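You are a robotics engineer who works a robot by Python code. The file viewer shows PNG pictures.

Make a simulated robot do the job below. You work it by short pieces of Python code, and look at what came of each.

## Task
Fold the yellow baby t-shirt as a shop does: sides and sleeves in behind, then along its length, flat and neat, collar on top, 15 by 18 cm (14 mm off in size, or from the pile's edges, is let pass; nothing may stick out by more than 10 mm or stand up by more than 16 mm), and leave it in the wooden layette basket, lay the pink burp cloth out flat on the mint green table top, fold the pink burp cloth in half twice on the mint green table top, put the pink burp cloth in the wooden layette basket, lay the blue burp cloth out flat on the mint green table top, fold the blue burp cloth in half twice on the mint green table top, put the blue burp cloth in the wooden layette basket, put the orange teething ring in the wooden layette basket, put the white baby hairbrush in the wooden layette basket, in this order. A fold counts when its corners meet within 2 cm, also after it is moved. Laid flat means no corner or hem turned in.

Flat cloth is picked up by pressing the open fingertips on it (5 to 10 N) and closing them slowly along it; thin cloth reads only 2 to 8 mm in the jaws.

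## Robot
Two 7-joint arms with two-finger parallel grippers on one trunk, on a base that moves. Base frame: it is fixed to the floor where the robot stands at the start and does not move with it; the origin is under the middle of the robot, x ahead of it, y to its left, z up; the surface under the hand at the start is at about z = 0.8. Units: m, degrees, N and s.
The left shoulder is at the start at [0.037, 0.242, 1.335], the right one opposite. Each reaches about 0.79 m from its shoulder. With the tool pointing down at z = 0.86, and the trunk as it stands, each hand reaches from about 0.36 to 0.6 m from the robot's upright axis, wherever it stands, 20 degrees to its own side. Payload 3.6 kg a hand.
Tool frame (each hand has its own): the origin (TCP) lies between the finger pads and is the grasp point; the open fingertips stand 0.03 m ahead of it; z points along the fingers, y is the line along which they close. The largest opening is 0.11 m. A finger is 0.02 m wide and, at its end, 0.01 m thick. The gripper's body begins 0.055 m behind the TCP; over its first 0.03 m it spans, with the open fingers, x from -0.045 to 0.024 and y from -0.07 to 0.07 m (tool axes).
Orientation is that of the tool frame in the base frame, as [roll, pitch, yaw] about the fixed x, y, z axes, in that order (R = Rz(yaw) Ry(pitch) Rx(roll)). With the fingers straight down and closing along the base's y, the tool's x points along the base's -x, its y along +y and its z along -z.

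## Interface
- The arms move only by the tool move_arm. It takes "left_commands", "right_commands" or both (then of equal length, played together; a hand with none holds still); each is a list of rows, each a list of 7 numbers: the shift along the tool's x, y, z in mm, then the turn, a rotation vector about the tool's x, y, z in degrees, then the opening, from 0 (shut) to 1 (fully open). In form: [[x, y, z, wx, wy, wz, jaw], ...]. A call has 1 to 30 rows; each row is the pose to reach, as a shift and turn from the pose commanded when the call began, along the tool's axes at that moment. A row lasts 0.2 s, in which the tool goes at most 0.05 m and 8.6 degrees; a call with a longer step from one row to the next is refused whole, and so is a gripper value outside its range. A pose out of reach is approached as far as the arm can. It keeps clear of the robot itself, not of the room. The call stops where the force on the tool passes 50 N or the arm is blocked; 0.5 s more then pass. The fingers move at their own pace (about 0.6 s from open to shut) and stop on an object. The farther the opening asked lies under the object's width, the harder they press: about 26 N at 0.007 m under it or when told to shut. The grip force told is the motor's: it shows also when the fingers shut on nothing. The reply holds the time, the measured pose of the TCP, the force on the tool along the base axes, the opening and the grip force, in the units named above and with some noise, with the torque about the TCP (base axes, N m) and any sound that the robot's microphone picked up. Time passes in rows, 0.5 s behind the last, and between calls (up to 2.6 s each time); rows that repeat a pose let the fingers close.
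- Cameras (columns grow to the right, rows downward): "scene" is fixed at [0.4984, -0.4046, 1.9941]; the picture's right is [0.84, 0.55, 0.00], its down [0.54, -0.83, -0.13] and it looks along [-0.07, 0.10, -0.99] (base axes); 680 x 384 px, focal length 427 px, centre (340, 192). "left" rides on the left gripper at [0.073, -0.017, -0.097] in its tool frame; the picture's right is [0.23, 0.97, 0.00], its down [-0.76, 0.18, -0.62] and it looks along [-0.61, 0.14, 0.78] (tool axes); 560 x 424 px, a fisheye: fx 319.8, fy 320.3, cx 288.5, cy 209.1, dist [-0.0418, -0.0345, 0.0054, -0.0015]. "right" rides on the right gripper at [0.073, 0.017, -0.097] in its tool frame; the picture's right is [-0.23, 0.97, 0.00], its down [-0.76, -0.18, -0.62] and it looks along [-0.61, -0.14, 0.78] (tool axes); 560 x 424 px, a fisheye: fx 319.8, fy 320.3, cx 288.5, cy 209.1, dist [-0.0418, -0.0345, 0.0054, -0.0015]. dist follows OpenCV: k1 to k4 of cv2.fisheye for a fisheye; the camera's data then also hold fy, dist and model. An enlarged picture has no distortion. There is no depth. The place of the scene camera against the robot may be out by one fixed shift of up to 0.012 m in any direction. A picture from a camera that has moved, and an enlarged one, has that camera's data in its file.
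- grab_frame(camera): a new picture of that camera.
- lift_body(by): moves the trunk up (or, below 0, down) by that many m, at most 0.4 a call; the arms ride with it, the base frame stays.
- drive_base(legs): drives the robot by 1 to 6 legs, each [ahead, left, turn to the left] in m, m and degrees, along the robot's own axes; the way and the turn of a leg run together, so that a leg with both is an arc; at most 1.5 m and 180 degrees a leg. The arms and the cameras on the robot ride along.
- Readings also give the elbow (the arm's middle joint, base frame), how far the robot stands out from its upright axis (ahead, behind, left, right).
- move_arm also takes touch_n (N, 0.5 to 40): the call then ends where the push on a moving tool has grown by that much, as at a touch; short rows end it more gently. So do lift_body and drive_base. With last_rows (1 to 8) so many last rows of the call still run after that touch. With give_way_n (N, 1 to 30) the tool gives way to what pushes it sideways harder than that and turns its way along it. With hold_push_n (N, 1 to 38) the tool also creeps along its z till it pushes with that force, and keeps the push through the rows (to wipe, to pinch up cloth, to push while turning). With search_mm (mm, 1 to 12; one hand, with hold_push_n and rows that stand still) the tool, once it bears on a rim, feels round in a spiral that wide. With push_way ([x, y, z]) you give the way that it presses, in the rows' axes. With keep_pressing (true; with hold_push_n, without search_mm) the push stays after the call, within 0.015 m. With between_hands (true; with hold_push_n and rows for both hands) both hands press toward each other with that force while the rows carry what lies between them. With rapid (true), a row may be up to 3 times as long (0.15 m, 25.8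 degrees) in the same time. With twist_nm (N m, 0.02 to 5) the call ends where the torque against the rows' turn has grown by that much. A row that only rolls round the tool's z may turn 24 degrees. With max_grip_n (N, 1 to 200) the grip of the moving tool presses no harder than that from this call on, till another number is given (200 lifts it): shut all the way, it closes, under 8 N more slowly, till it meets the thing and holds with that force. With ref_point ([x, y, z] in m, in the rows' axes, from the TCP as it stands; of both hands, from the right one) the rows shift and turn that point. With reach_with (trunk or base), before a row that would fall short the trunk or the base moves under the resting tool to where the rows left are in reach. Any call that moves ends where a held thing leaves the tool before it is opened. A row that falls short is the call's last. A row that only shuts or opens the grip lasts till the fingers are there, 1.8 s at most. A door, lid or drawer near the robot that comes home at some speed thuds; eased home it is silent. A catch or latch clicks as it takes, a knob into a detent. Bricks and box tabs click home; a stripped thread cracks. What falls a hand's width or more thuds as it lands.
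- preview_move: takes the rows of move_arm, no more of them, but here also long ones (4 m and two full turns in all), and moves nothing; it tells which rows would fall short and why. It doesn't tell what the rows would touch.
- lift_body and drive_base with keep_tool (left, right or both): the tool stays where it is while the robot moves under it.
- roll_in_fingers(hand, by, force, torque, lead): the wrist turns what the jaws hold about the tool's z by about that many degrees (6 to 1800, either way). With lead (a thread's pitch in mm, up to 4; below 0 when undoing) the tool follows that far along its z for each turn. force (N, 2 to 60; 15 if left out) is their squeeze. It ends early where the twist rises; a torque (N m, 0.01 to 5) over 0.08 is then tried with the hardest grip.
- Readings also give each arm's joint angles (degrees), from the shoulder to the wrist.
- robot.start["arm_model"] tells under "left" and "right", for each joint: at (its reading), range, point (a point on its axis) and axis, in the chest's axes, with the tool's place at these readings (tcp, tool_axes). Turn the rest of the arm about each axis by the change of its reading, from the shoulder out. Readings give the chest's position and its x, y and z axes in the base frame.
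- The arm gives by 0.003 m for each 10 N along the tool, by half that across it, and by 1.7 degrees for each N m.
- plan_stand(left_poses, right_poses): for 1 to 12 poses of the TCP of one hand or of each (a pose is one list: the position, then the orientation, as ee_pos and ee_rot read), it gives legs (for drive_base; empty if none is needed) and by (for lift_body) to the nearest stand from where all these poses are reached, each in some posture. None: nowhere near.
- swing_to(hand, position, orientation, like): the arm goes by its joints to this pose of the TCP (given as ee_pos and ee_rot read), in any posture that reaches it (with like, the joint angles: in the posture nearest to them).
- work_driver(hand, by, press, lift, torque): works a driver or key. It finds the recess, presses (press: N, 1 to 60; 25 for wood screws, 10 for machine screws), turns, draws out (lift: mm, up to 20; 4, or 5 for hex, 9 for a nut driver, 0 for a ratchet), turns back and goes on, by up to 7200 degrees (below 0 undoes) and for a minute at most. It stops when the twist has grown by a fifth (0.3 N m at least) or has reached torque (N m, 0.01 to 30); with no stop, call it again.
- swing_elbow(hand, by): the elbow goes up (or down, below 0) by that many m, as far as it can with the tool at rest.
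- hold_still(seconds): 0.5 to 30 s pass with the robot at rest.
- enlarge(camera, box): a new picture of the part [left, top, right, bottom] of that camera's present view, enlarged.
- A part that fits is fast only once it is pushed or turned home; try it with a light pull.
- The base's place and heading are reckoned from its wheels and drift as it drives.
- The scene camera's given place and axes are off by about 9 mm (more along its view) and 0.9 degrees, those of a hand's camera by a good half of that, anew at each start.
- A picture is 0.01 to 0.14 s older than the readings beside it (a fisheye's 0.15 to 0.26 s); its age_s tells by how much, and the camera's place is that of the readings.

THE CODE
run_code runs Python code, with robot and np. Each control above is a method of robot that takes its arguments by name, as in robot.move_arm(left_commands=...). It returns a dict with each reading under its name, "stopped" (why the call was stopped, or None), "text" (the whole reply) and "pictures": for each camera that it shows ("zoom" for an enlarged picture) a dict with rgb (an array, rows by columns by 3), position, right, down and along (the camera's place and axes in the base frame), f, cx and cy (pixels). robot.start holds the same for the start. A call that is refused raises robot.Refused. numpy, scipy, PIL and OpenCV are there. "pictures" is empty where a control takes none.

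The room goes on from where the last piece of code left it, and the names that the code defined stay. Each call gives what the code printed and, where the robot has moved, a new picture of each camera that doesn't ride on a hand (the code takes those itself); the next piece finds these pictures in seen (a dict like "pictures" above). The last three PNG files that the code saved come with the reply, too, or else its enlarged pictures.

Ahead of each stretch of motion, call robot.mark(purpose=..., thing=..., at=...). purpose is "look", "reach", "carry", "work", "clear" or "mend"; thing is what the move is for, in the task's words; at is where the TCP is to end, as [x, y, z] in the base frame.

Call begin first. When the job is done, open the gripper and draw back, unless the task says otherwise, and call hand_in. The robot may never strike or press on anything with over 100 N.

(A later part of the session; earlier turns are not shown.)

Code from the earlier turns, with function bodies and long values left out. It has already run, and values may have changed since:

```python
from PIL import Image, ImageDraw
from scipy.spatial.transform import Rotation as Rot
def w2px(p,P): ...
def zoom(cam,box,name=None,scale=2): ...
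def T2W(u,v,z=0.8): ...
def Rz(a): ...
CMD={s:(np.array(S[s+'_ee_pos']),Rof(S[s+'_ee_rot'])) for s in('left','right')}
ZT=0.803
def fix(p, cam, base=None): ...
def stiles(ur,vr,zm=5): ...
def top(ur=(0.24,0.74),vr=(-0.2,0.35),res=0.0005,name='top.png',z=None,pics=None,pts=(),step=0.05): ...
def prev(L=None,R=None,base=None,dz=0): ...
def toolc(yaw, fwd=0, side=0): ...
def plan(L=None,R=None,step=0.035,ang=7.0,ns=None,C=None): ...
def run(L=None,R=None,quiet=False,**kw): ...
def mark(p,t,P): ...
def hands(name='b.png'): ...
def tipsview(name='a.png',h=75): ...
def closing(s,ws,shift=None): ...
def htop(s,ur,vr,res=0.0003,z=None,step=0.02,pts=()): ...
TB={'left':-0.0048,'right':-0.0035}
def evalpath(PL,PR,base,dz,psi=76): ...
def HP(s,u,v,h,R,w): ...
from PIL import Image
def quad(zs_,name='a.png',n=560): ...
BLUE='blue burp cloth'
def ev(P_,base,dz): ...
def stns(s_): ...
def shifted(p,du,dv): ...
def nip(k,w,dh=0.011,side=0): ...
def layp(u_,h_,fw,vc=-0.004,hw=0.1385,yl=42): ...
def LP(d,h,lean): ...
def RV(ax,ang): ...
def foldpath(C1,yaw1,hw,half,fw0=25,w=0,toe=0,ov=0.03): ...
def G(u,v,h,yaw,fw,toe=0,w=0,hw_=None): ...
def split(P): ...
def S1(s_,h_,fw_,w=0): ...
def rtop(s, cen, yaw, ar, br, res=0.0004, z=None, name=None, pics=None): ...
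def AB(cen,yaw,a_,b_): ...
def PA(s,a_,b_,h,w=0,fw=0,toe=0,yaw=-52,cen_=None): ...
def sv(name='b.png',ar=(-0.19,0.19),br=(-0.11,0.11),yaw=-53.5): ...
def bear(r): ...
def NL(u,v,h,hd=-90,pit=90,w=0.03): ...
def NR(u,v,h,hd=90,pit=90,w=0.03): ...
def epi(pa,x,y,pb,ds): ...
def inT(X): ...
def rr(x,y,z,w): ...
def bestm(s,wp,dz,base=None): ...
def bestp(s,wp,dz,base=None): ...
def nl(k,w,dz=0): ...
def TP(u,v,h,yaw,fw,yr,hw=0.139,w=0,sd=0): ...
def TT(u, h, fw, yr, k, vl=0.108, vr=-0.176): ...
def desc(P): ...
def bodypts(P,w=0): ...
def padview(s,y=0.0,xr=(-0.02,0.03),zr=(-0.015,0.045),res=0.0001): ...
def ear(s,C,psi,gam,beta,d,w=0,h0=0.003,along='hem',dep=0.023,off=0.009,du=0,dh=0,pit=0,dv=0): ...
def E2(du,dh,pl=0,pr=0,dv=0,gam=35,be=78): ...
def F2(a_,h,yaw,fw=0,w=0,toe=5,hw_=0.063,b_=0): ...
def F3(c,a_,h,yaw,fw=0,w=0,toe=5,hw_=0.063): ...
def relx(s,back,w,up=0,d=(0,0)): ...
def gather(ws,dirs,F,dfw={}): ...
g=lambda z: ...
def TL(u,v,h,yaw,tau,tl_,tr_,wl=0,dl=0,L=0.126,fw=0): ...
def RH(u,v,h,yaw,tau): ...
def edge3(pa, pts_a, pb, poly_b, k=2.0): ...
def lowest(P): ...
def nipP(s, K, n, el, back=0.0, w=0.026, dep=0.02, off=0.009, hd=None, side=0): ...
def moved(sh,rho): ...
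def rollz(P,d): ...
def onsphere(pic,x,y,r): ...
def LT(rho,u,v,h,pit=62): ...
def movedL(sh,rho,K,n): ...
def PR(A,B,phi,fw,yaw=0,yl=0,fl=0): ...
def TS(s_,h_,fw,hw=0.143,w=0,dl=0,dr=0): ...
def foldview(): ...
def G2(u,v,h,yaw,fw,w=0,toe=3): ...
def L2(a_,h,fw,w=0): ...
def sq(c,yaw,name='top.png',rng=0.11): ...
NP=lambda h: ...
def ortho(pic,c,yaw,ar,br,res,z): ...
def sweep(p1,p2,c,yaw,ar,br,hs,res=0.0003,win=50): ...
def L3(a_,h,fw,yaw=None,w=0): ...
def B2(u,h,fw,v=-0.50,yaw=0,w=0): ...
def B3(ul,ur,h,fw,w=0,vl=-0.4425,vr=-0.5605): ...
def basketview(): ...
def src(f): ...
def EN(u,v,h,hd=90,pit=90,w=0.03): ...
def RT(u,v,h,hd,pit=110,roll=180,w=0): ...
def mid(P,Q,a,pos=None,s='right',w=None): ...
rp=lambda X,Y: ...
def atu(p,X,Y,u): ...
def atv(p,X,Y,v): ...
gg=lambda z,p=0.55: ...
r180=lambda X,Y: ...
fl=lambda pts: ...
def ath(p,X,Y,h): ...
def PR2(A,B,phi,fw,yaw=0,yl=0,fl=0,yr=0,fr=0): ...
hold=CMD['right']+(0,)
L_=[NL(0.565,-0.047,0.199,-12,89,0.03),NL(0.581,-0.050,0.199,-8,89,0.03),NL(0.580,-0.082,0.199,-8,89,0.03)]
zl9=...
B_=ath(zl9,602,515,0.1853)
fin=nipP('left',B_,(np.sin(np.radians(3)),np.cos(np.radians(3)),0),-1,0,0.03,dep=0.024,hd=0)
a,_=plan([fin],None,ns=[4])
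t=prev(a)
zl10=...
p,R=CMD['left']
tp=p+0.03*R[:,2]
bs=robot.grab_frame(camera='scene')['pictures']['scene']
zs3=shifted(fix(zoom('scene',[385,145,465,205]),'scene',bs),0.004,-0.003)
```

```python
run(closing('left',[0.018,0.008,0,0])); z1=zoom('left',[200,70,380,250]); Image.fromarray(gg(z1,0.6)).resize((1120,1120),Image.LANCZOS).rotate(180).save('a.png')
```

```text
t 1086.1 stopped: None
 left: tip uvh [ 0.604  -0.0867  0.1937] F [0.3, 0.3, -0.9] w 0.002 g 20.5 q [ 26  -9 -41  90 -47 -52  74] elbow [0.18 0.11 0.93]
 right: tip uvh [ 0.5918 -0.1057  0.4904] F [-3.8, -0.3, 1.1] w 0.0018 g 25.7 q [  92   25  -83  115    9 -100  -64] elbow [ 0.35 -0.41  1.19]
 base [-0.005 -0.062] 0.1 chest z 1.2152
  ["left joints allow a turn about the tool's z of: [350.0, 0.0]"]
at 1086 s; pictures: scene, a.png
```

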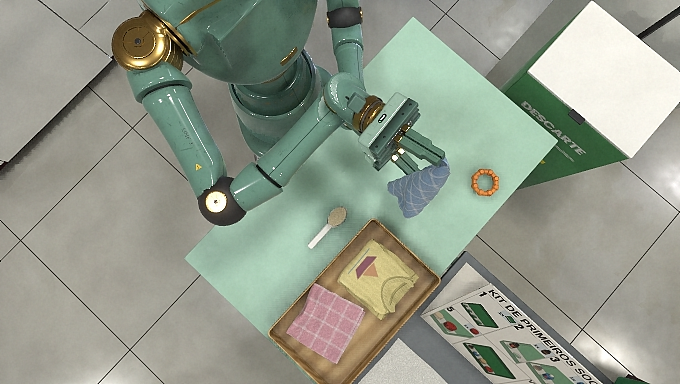

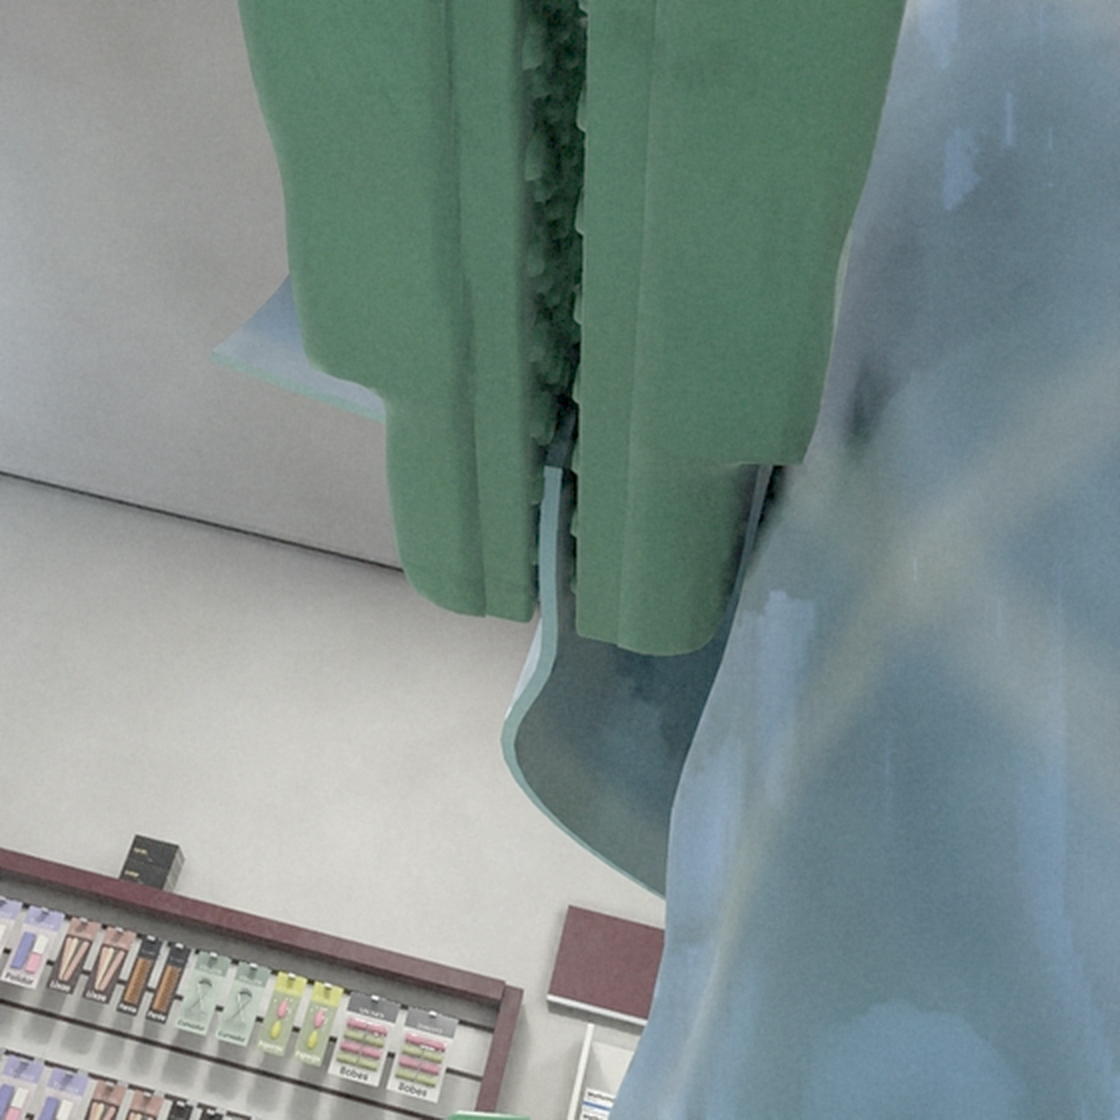

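```python
PSI_=6; e1=np.array([np.cos(np.radians(PSI_)),np.sin(np.radians(PSI_))]); e2=np.array([-e1[1],e1[0]]); far=np.array([0.615,0.015])
SP=[PR2((0.615,0.005,0.238),(0.60,-0.115,0.487),-64,83,0,fr=14),PR2((0.625,0.09,0.305),(0.635,-0.135,0.467),-35,67,2,fr=4),PR2((0.645,0.152,0.348),(0.672,-0.125,0.39),-9,44,5),TS(0.064,0.345,30,0.145)]
LAY=[TS(0.066,0.32,29,0.1455),TS(0.043,0.303,28,0.1455),TS(0.01,0.288,26,0.1455),TS(-0.03,0.263,24,0.1455),TS(-0.09,0.206,23,0.1455),TS(-0.14,0.155,24,0.146),TS(-0.19,0.105,27,0.146),TS(-0.235,0.058,30,0.147),TS(-0.262,0.026,32,0.147),TS(-0.274,0.011,33,0.148)]
a,b=plan(*split(SP),ang=6.5,step=0.025); print(len(a),prev(a,b),evalpath(a,b,None,0))
td=lambda x,y:round(float(np.linalg.norm(x[0]+0.03*x[1][:,2]-y[0]-0.03*y[1][:,2])),3)
print([td(x,y) for x,y in zip(a,b)])
print([ev([P],None,0) for P in LAY]); print(prev(*split(SP+LAY)))
print([round(float(np.degrees(Rot.from_matrix(CMD[s][1].T@SP[-1][i][1]).magnitude()))) for i,s in enumerate(('left','right'))])
```

```text
20 every row is in reach (28, np.float64(0.107), 52, np.float64(0.137))
[0.29, 0.285, 0.281, 0.278, 0.278, 0.273, 0.271, 0.27, 0.271, 0.273, 0.278, 0.274, 0.272, 0.272, 0.274, 0.277, 0.282, 0.284, 0.287, 0.29]
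[(30.0, 0.167, 51.0, 0.351), (35.0, 0.167, 62.0, 0.33), (39.0, 0.167, 73.0, 0.303), (43.0, 0.167, 85.0, 0.269), (28.0, 0.167, 101.0, 0.213), (17.0, 0.168, 113.0, 0.167), (8.0, 0.168, 123.0, 0.118), (5.0, 0.17, 129.0, 0.075), (5.0, 0.17, 129.0, 0.05), (6.0, 0.172, 129.0, 0.039)]
every row is in reach
[100, 114]
at 1087 s; pictures: scene
```

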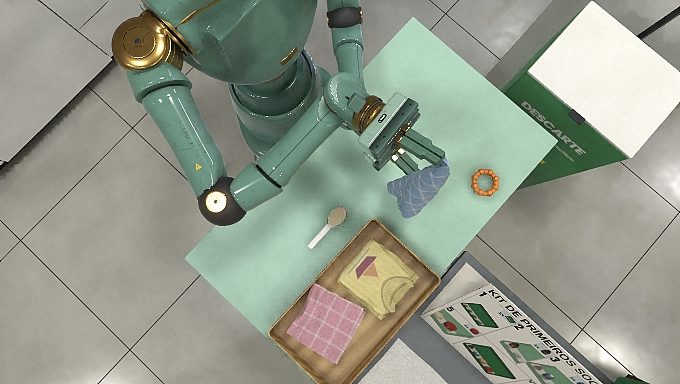

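```python
mark('work',BLUE,a[-1][0]); run(a,b); P_=hands('b.png'); zoom('scene',[380,60,570,240],'a.png',1.6)
```

```text
t 1092.0 stopped: None
 left: tip uvh [0.6636 0.1665 0.3391] F [0.0, 0.1, -0.3] w 0.0019 g 20.4 q [  87   25  -48   76   92 -126   -7] elbow [0.35 0.29 1.18]
 right: tip uvh [ 0.6945 -0.121   0.3421] F [-2.4, 0.3, 1.2] w 0.0018 g 26.2 q [  87   -7  -28   52   62 -122  -27] elbow [ 0.37 -0.25  1.19]
 base [-0.005 -0.062] 0.1 chest z 1.2152
  ["left joints allow a turn about the tool's z of: [160.0, -180.0]", "right joints allow a turn about the tool's z of: [210.0, -150.0]"]
at 1093 s; pictures: scene, b.png, a.png
```

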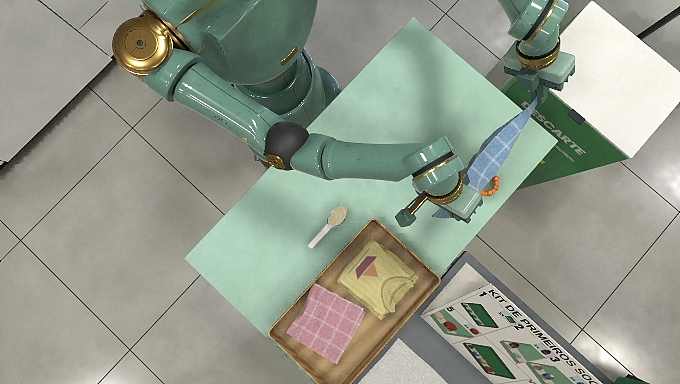

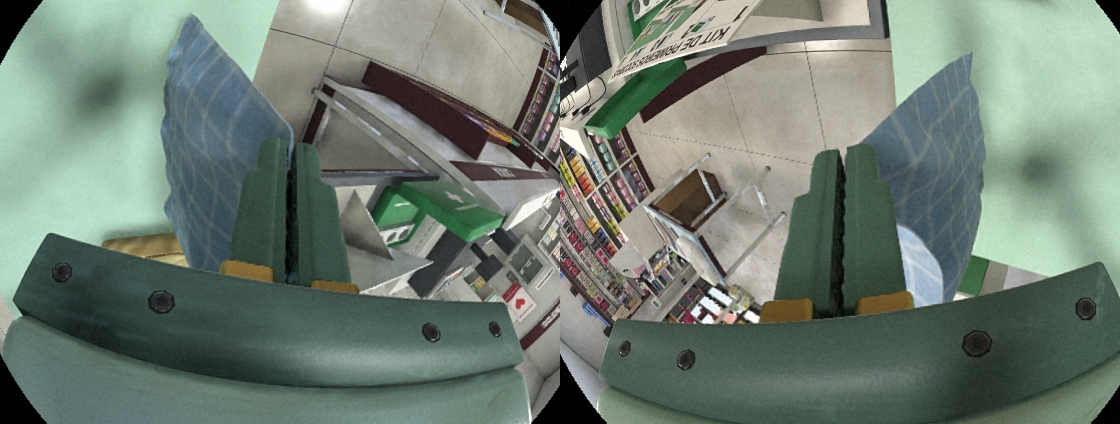

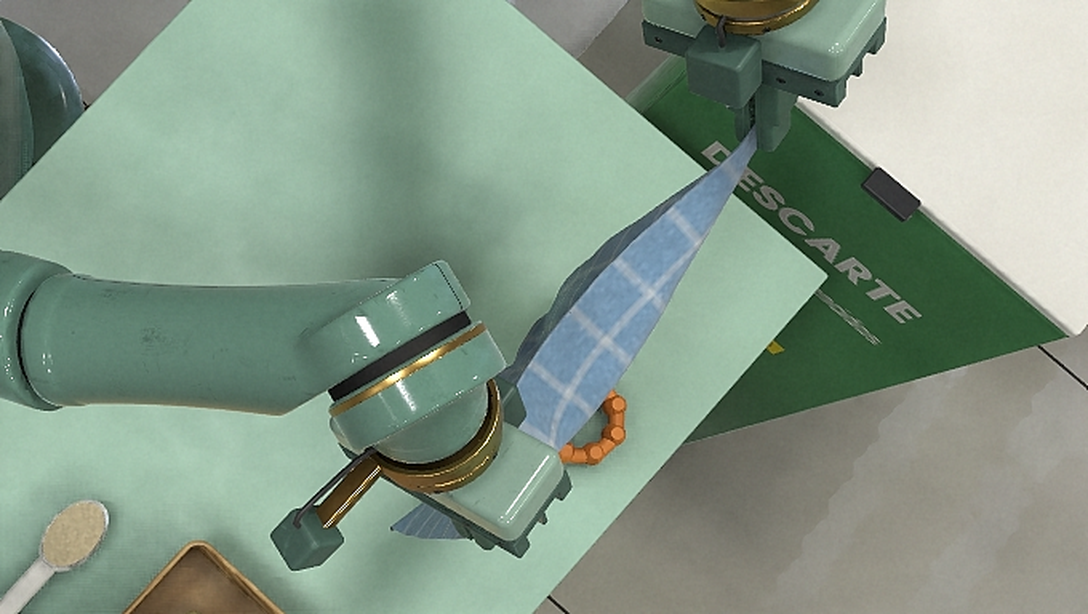

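```python
bs=robot.grab_frame(camera='scene')['pictures']['scene']; zs4=shifted(fix(zoom('scene',[420,80,560,225]),'scene',bs),0.0,-0.003)
im=Image.fromarray(zs4['rgb']).resize((1360,768),Image.LANCZOS); d=ImageDraw.Draw(im)
Kc={s:CMD[s][0]+CMD[s][1]@np.array([0.009,0,0.01]) for s in CMD}
for k in np.linspace(0,1,11):
    q=w2px(zs4,(Kc['left']*k+Kc['right']*(1-k))[None])[0]*2; d.ellipse([q[0]-3,q[1]-3,q[0]+3,q[1]+3],fill=(255,0,0))
im.save('a.png'); P_=hands('b.png')
zs_=[zoom('left',[130,0,400,270]),zoom('right',[200,0,470,270])]
for z in zs_: z['rgb']=gg(z,0.7)
quad(zs_,'top.png',650); print(np.linalg.norm(Kc['left']-Kc['right']))
```

```text
0.30719583390187016
at 1094 s; pictures: a.png, b.png, top.png
```

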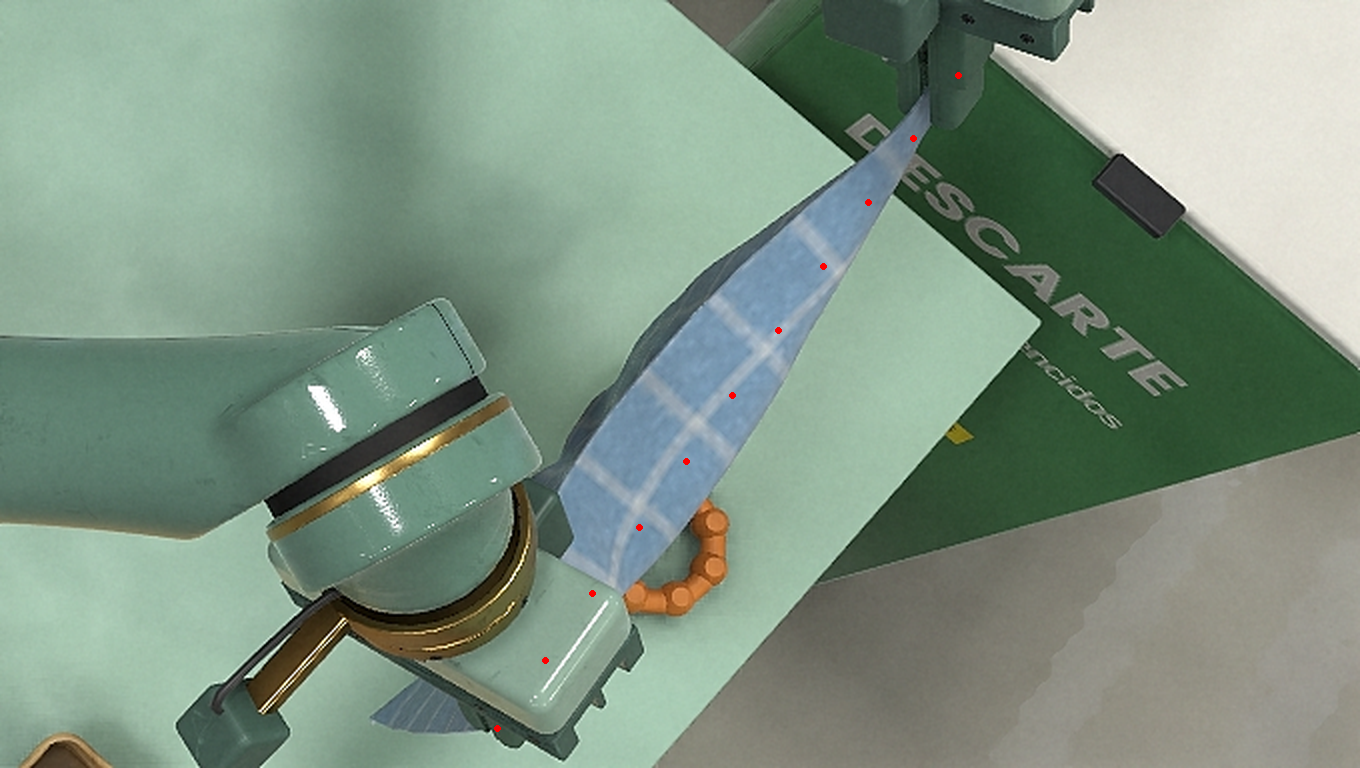

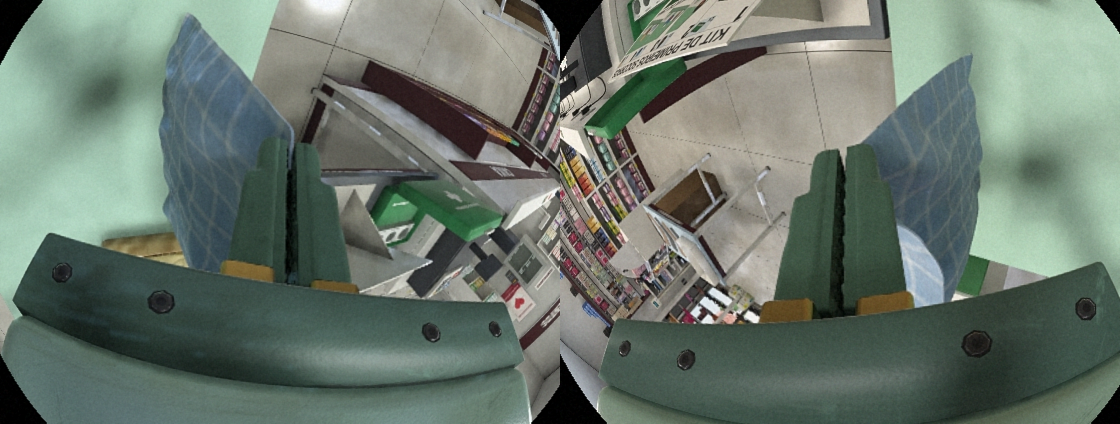

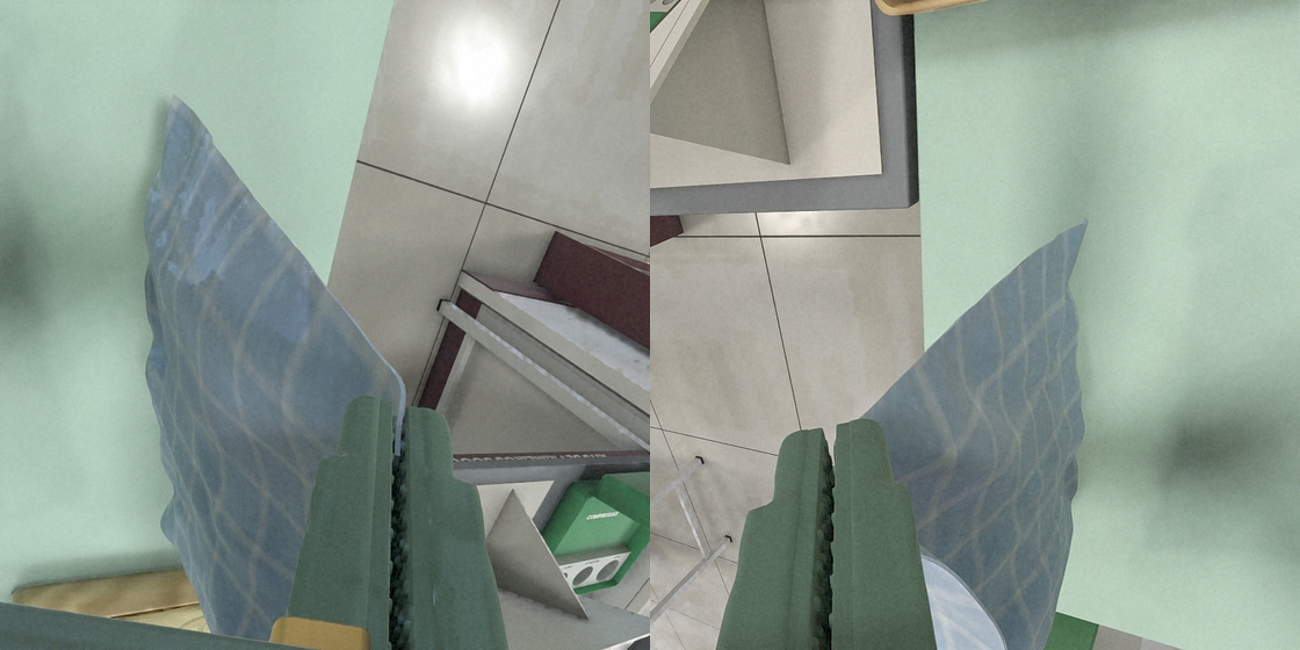

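```python
P=[TS(0.066,0.32,38,0.149)]
a,b=plan(*split(P),ns=[5]); t=prev(a,b); print(t)
if t.startswith('every'):
    mark('work',BLUE,a[-1][0]); run(a,b)
def hemview():
    bs=robot.grab_frame(camera='scene')['pictures']['scene']
    Kc={s:CMD[s][0]+CMD[s][1]@np.array([0.009,0,0.01]) for s in CMD}; uv=w2px(bs,np.array(list(Kc.values()))); lo=uv.min(0)-25; hi=uv.max(0)+25
    z=shifted(fix(zoom('scene',[lo[0],lo[1],hi[0],hi[1]]),'scene',bs),0.004,-0.003)
    im=Image.fromarray(z['rgb']).resize((1360,768),Image.LANCZOS); d=ImageDraw.Draw(im)
    for k in np.linspace(0,1,11):
        q=w2px(z,(Kc['left']*k+Kc['right']*(1-k))[None])[0]*2; d.ellipse([q[0]-3,q[1]-3,q[0]+3,q[1]+3],fill=(255,0,0))
    im.save('a.png'); hands('b.png')
hemview()
```

```text
every row is in reach
t 1096.0 stopped: None
 left: tip uvh [0.6653 0.1699 0.3153] F [0.2, 0.2, -0.4] w 0.0019 g 20.7 q [  80   30  -47   86   81 -117   -9] elbow [0.34 0.32 1.15]
 right: tip uvh [ 0.696  -0.1265  0.3162] F [-2.4, 0.7, 1.5] w 0.0018 g 26.2 q [  78   -2  -30   66   57 -116  -27] elbow [ 0.36 -0.28  1.13]
 base [-0.005 -0.062] 0.1 chest z 1.2152
  ["left joints allow a turn about the tool's z of: [160.0, -230.0]", "right joints allow a turn about the tool's z of: [220.0, -150.0]"]
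at 1096 s; pictures: scene, a.png, b.png
```

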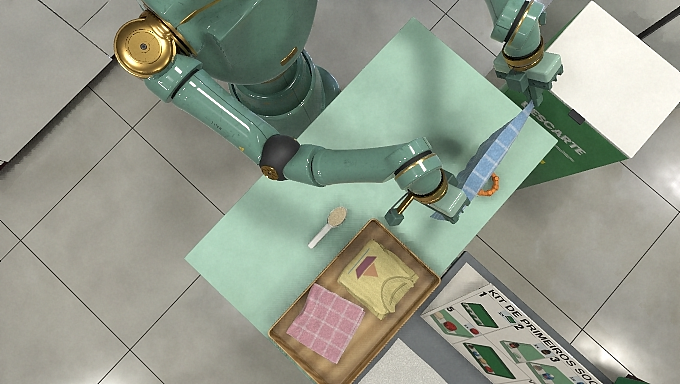

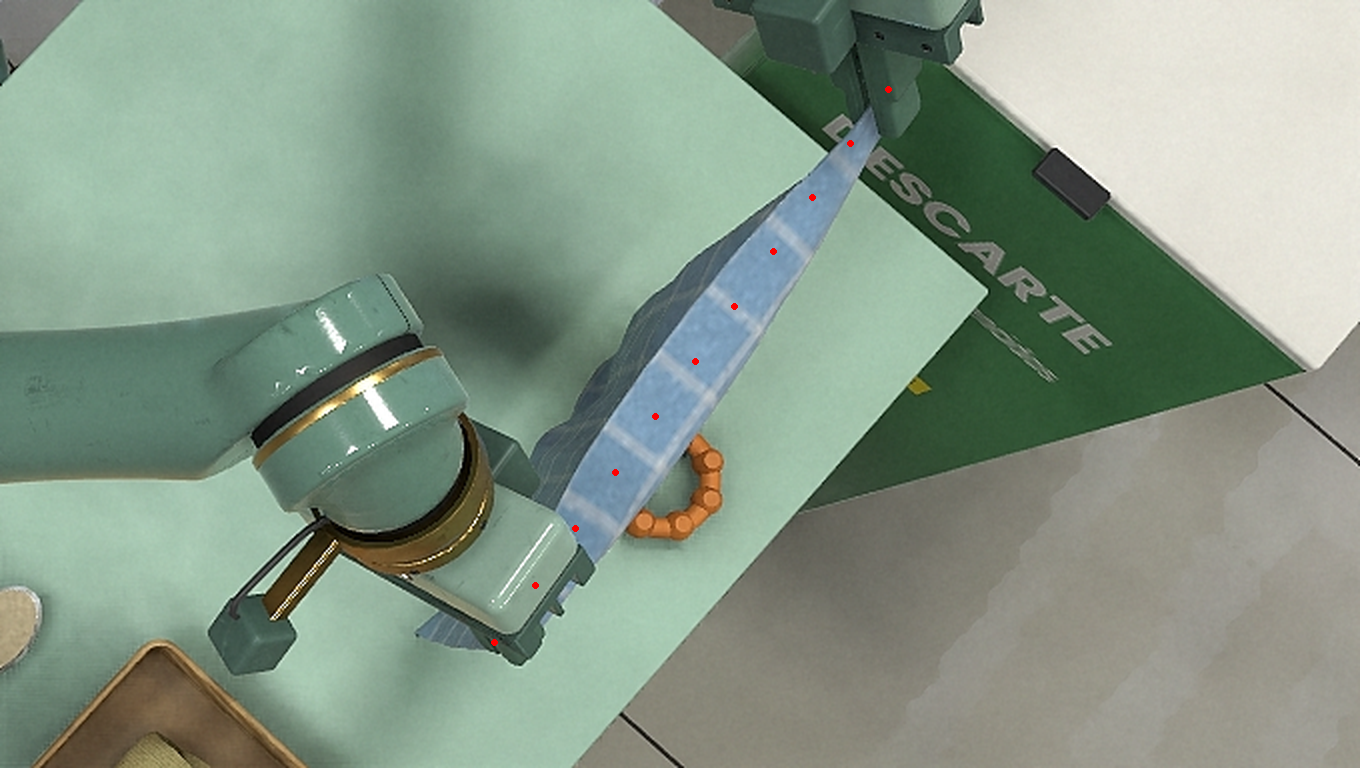

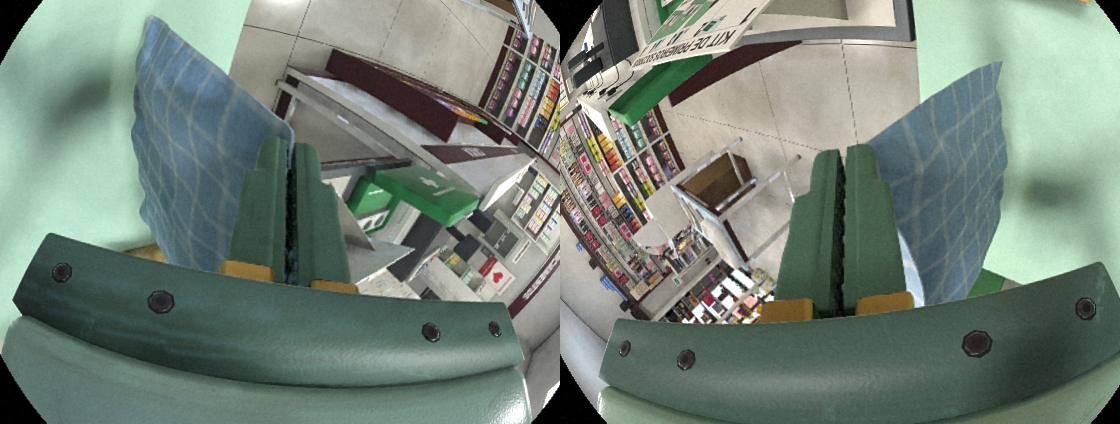

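```python
h_=0.149
LAY=[TS(0.043,0.303,36,h_),TS(0.01,0.288,34,h_),TS(-0.03,0.263,32,h_),TS(-0.09,0.206,30,h_),TS(-0.14,0.155,30,h_),TS(-0.19,0.105,31,h_),TS(-0.235,0.058,33,h_)]
a,b=plan(*split(LAY),ns=[3,3,3,4,4,4,4]); t=prev(a,b); print(t,evalpath(a,b,None,0))
if t.startswith('every'):
    mark('work',BLUE,a[-1][0]); run(a,b); P_=hands('b.png')
    top((0.28,0.72),(-0.22,0.24),0.0005,'top.png',step=0.05,z=ZT+0.002,pics=stiles((0.28,0.72),(-0.22,0.24),4))
```

```text
every row is in reach (4, np.float64(0.174), 69, np.float64(0.068))
t 1101.9 stopped: None
 left: tip uvh [0.3648 0.1379 0.0537] F [0.1, 0.2, -0.3] w 0.0019 g 20.9 q [  36   51  -70  140   49 -115   31] elbow [0.17 0.4  1.03]
 right: tip uvh [ 0.398  -0.1582  0.0534] F [-2.2, 0.5, 1.2] w 0.0018 g 25.5 q [  19   21  -48  130   41 -121   -2] elbow [ 0.14 -0.4   0.92]
 base [-0.005 -0.062] 0.1 chest z 1.2151
  ["left joints allow a turn about the tool's z of: [240.0, -210.0]", "right joints allow a turn about the tool's z of: [90.0, -240.0]"]
at 1102 s; pictures: scene, b.png, top.png
```

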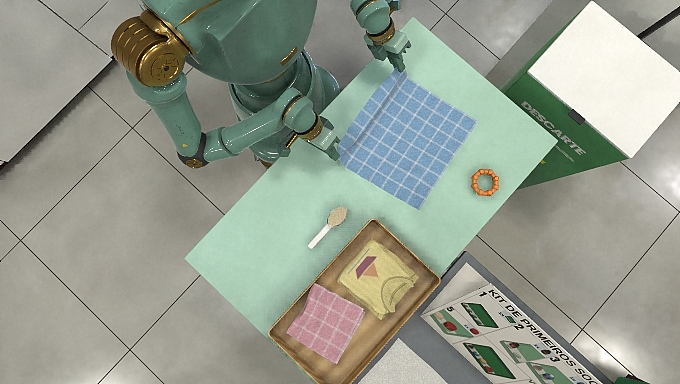

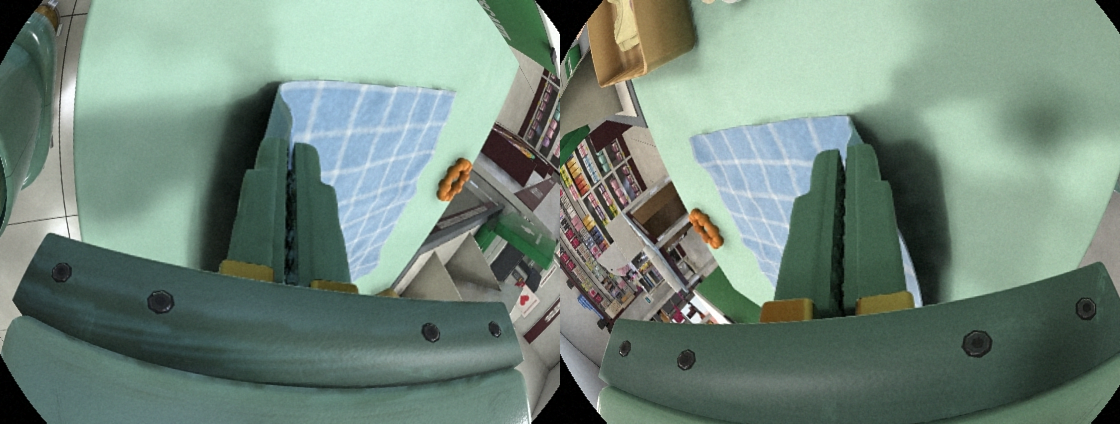

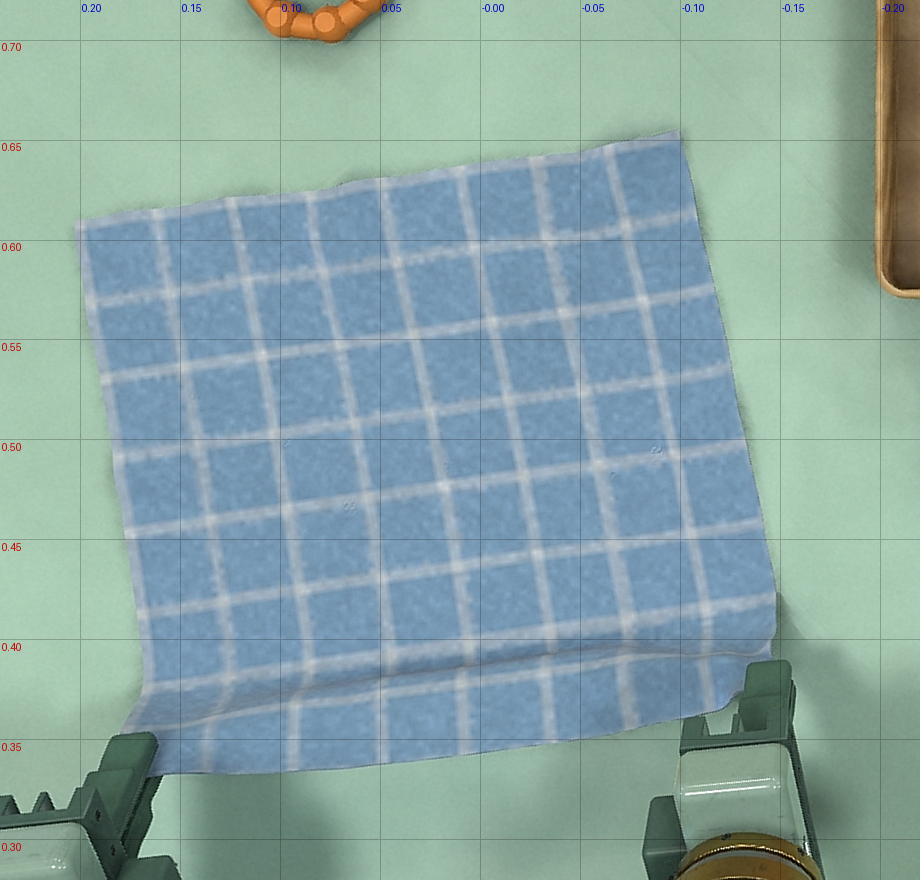

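```python
Image.fromarray(np.hstack([htop('left',(0.32,0.66),(0.09,0.23),0.0004,z=ZT+TB['left']+0.001,step=0.02),htop('right',(0.32,0.66),(-0.20,-0.06),0.0004,z=ZT+TB['right']+0.001,step=0.02)])).save('a.png')
```

```text
at 1102 s; pictures: a.png
```

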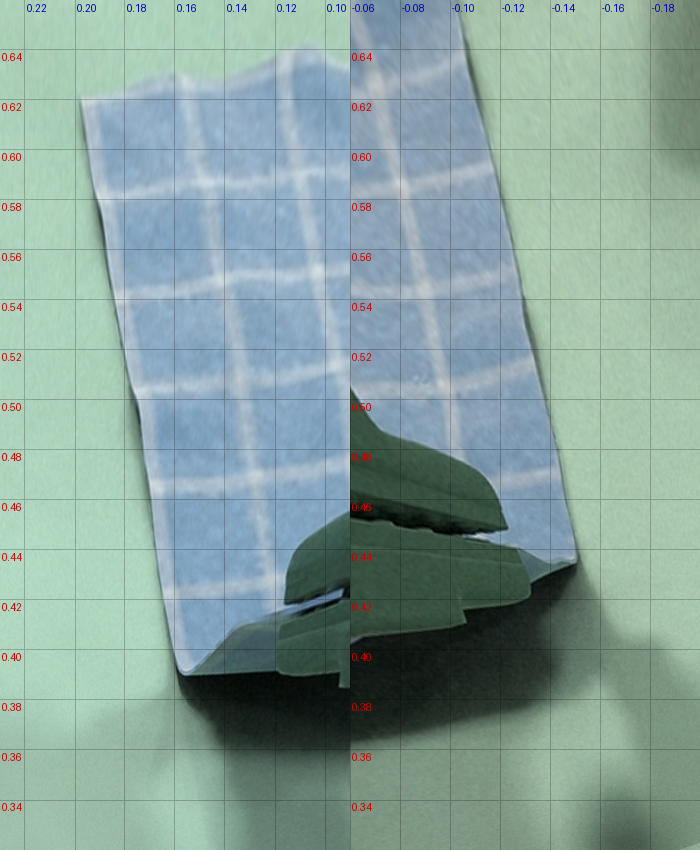

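```python
def TT(L,R_,h,fw,w=0,yaw=9.5): return [HP('left',*L,h,Rz(yaw)@toolc(-90,fw,0),w),HP('right',*R_,h,Rz(yaw)@toolc(90,fw,0),w)]
P=[TT((0.346,0.139),(0.387,-0.151),0.028,31,yaw=8),TT((0.335,0.138),(0.381,-0.148),0.011,30)]
e9=np.array([np.cos(np.radians(9.5)),np.sin(np.radians(9.5))])
L0,R0_=np.array([0.335,0.138]),np.array([0.381,-0.148])
RELS=[TT(L0-0.002*e9,R0_-0.002*e9,0.0145,30,0.016),TT(L0-0.02*e9,R0_-0.02*e9,0.018,27,0.026),TT(L0-0.036*e9,R0_-0.036*e9,0.027,20,0.032),TT(L0-0.034*e9,R0_-0.034*e9,0.055,12,0.04)]
a,b=plan(*split(P),ns=[3,2]); t=prev(a+split(RELS)[0],b+split(RELS)[1]); print(t,evalpath(a,b,None,0),[ev([x],None,0) for x in RELS])
if t.startswith('every'):
    mark('work',BLUE,a[-1][0]); run(a,b); tipsview('a.png',110)
    top((0.28,0.72),(-0.22,0.24),0.0005,'top.png',step=0.05,z=ZT+0.002,pics=stiles((0.28,0.72),(-0.22,0.24),4))
```

```text
every row is in reach (4, np.float64(0.166), 125, np.float64(0.066)) [(7.0, 0.166, 126.0, 0.064), (4.0, 0.166, 128.0, 0.057), (2.0, 0.166, 129.0, 0.062), (2.0, 0.166, 128.0, 0.084)]
t 1103.6 stopped: None
 left: tip uvh [0.3353 0.1383 0.0058] F [0.2, 0.2, -0.1] w 0.0019 g 20.3 q [  30   50  -74  137   40 -111   33] elbow [0.15 0.4  1.01]
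 right: tip uvh [ 0.3808 -0.1485  0.0075] F [-2.0, 0.3, 2.3] w 0.0018 g 26.0 q [  18   24  -53  125   36 -110   -6] elbow [ 0.13 -0.41  0.93]
 base [-0.005 -0.062] 0.1 chest z 1.2152
  ["left joints allow a turn about the tool's z of: [250.0, -210.0]", "right joints allow a turn about the tool's z of: [100.0, -240.0]"]
at 1104 s; pictures: scene, a.png, top.png
```

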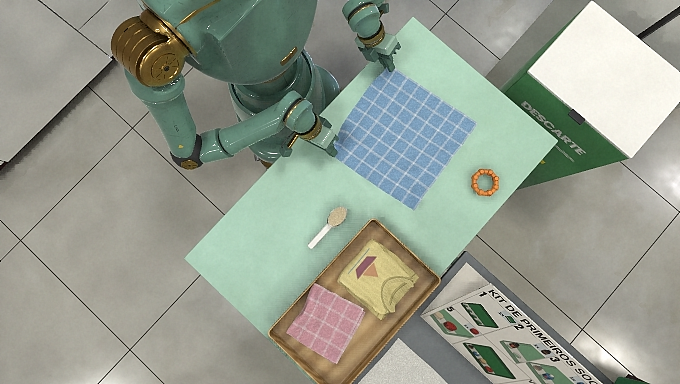

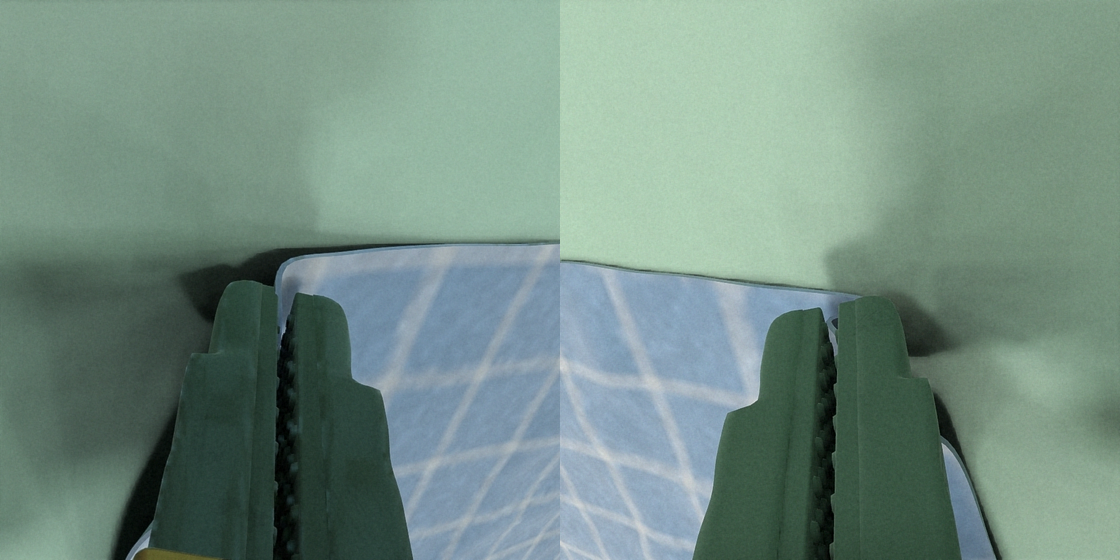

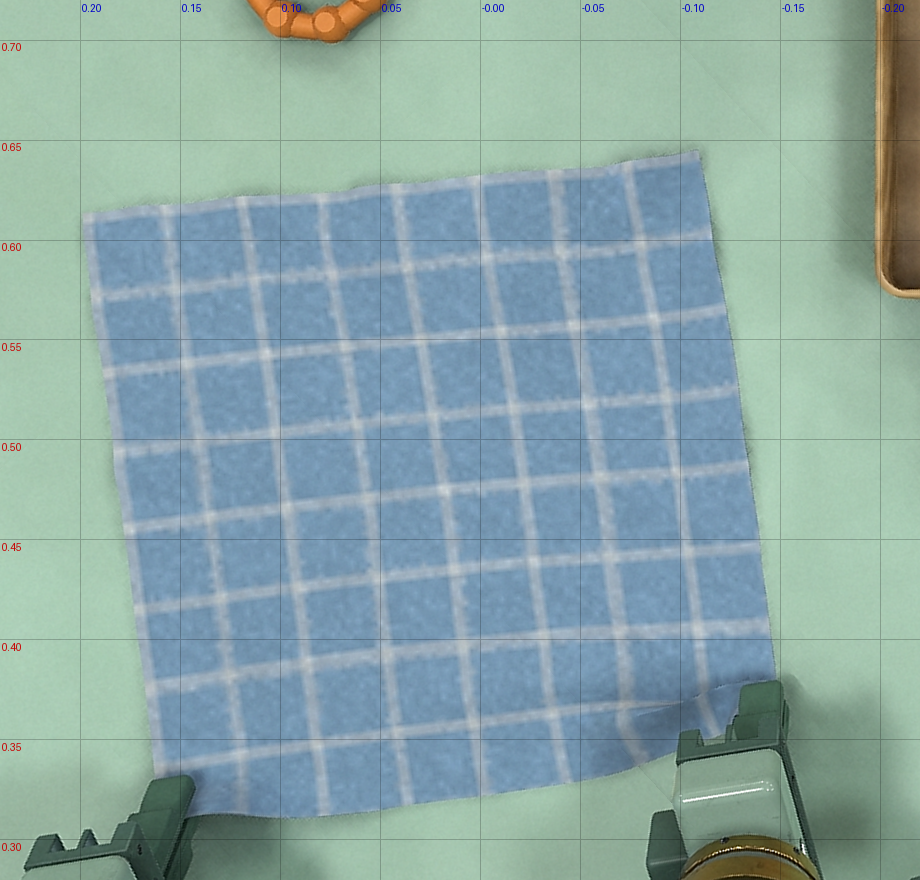

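```python
z=zoom('right',[220,110,400,290]); Image.fromarray(gg(z,0.7)).resize((900,900),Image.LANCZOS).save('a.png')
top((0.29,0.43),(-0.19,-0.03),0.00016,'top.png',step=0.02,z=ZT+0.002,pics=stiles((0.29,0.43),(-0.19,-0.03),6))
```

```text
at 1104 s; pictures: a.png, top.png
```

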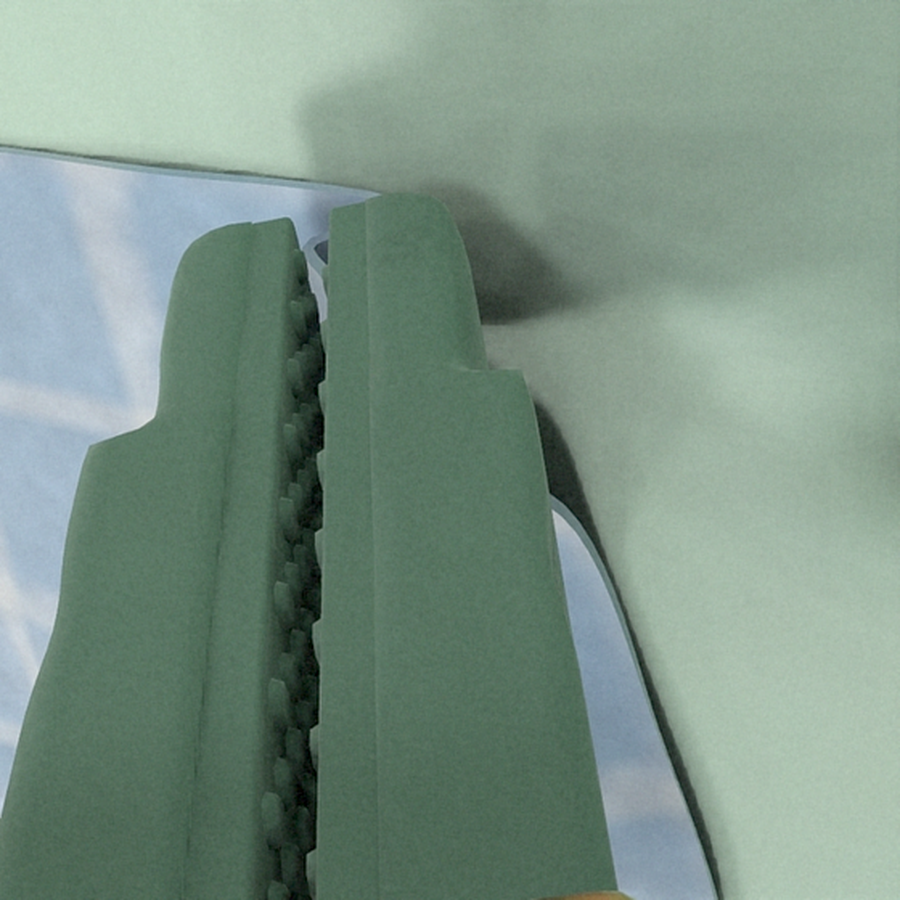

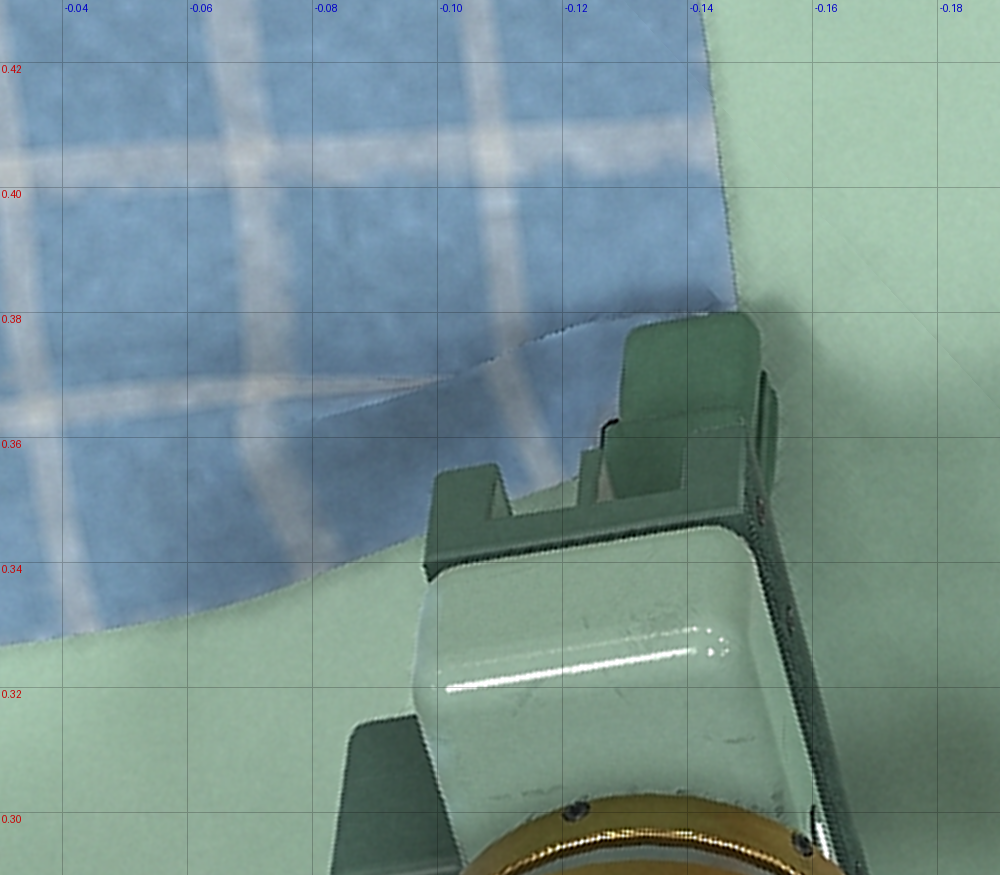

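```python
L0,R0_=np.array([0.333,0.138]),np.array([0.359,-0.150])
P=[TT((0.334,0.138),(0.369,-0.149),0.014,30,yaw=8),TT(L0,R0_,0.012,30,yaw=7)]
e9=np.array([np.cos(np.radians(7)),np.sin(np.radians(7))])
RELS=[TT(L0-0.002*e9,R0_-0.002*e9,0.0155,30,0.016,7),TT(L0-0.02*e9,R0_-0.02*e9,0.019,27,0.026,7),TT(L0-0.036*e9,R0_-0.036*e9,0.028,20,0.032,7),TT(L0-0.034*e9,R0_-0.034*e9,0.055,12,0.04,7)]
a,b=plan(*split(P),ns=[2,2]); t=prev(a+split(RELS)[0],b+split(RELS)[1]); print(t)
if t.startswith('every'):
    mark('work',BLUE,b[-1][0]); run(a,b); tipsview('a.png',110)
    top((0.26,0.42),(-0.20,0.20),0.0003,'top.png',step=0.02,z=ZT+0.002,pics=stiles((0.26,0.42),(-0.20,0.20),5))
```

```text
every row is in reach
t 1104.8 stopped: None
 left: tip uvh [0.3338 0.1382 0.0072] F [0.3, 0.4, -0.2] w 0.0019 g 20.3 q [  30   51  -74  137   41 -109   31] elbow [0.15 0.4  1.01]
 right: tip uvh [ 0.3594 -0.1497  0.0085] F [-1.9, 0.5, 2.2] w 0.0018 g 26.5 q [  14   23  -54  128   34 -114   -2] elbow [ 0.11 -0.4   0.92]
 base [-0.005 -0.062] 0.1 chest z 1.2151
  ["left joints allow a turn about the tool's z of: [250.0, -220.0]", "right joints allow a turn about the tool's z of: [100.0, -250.0]"]
at 1105 s; pictures: scene, a.png, top.png
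```

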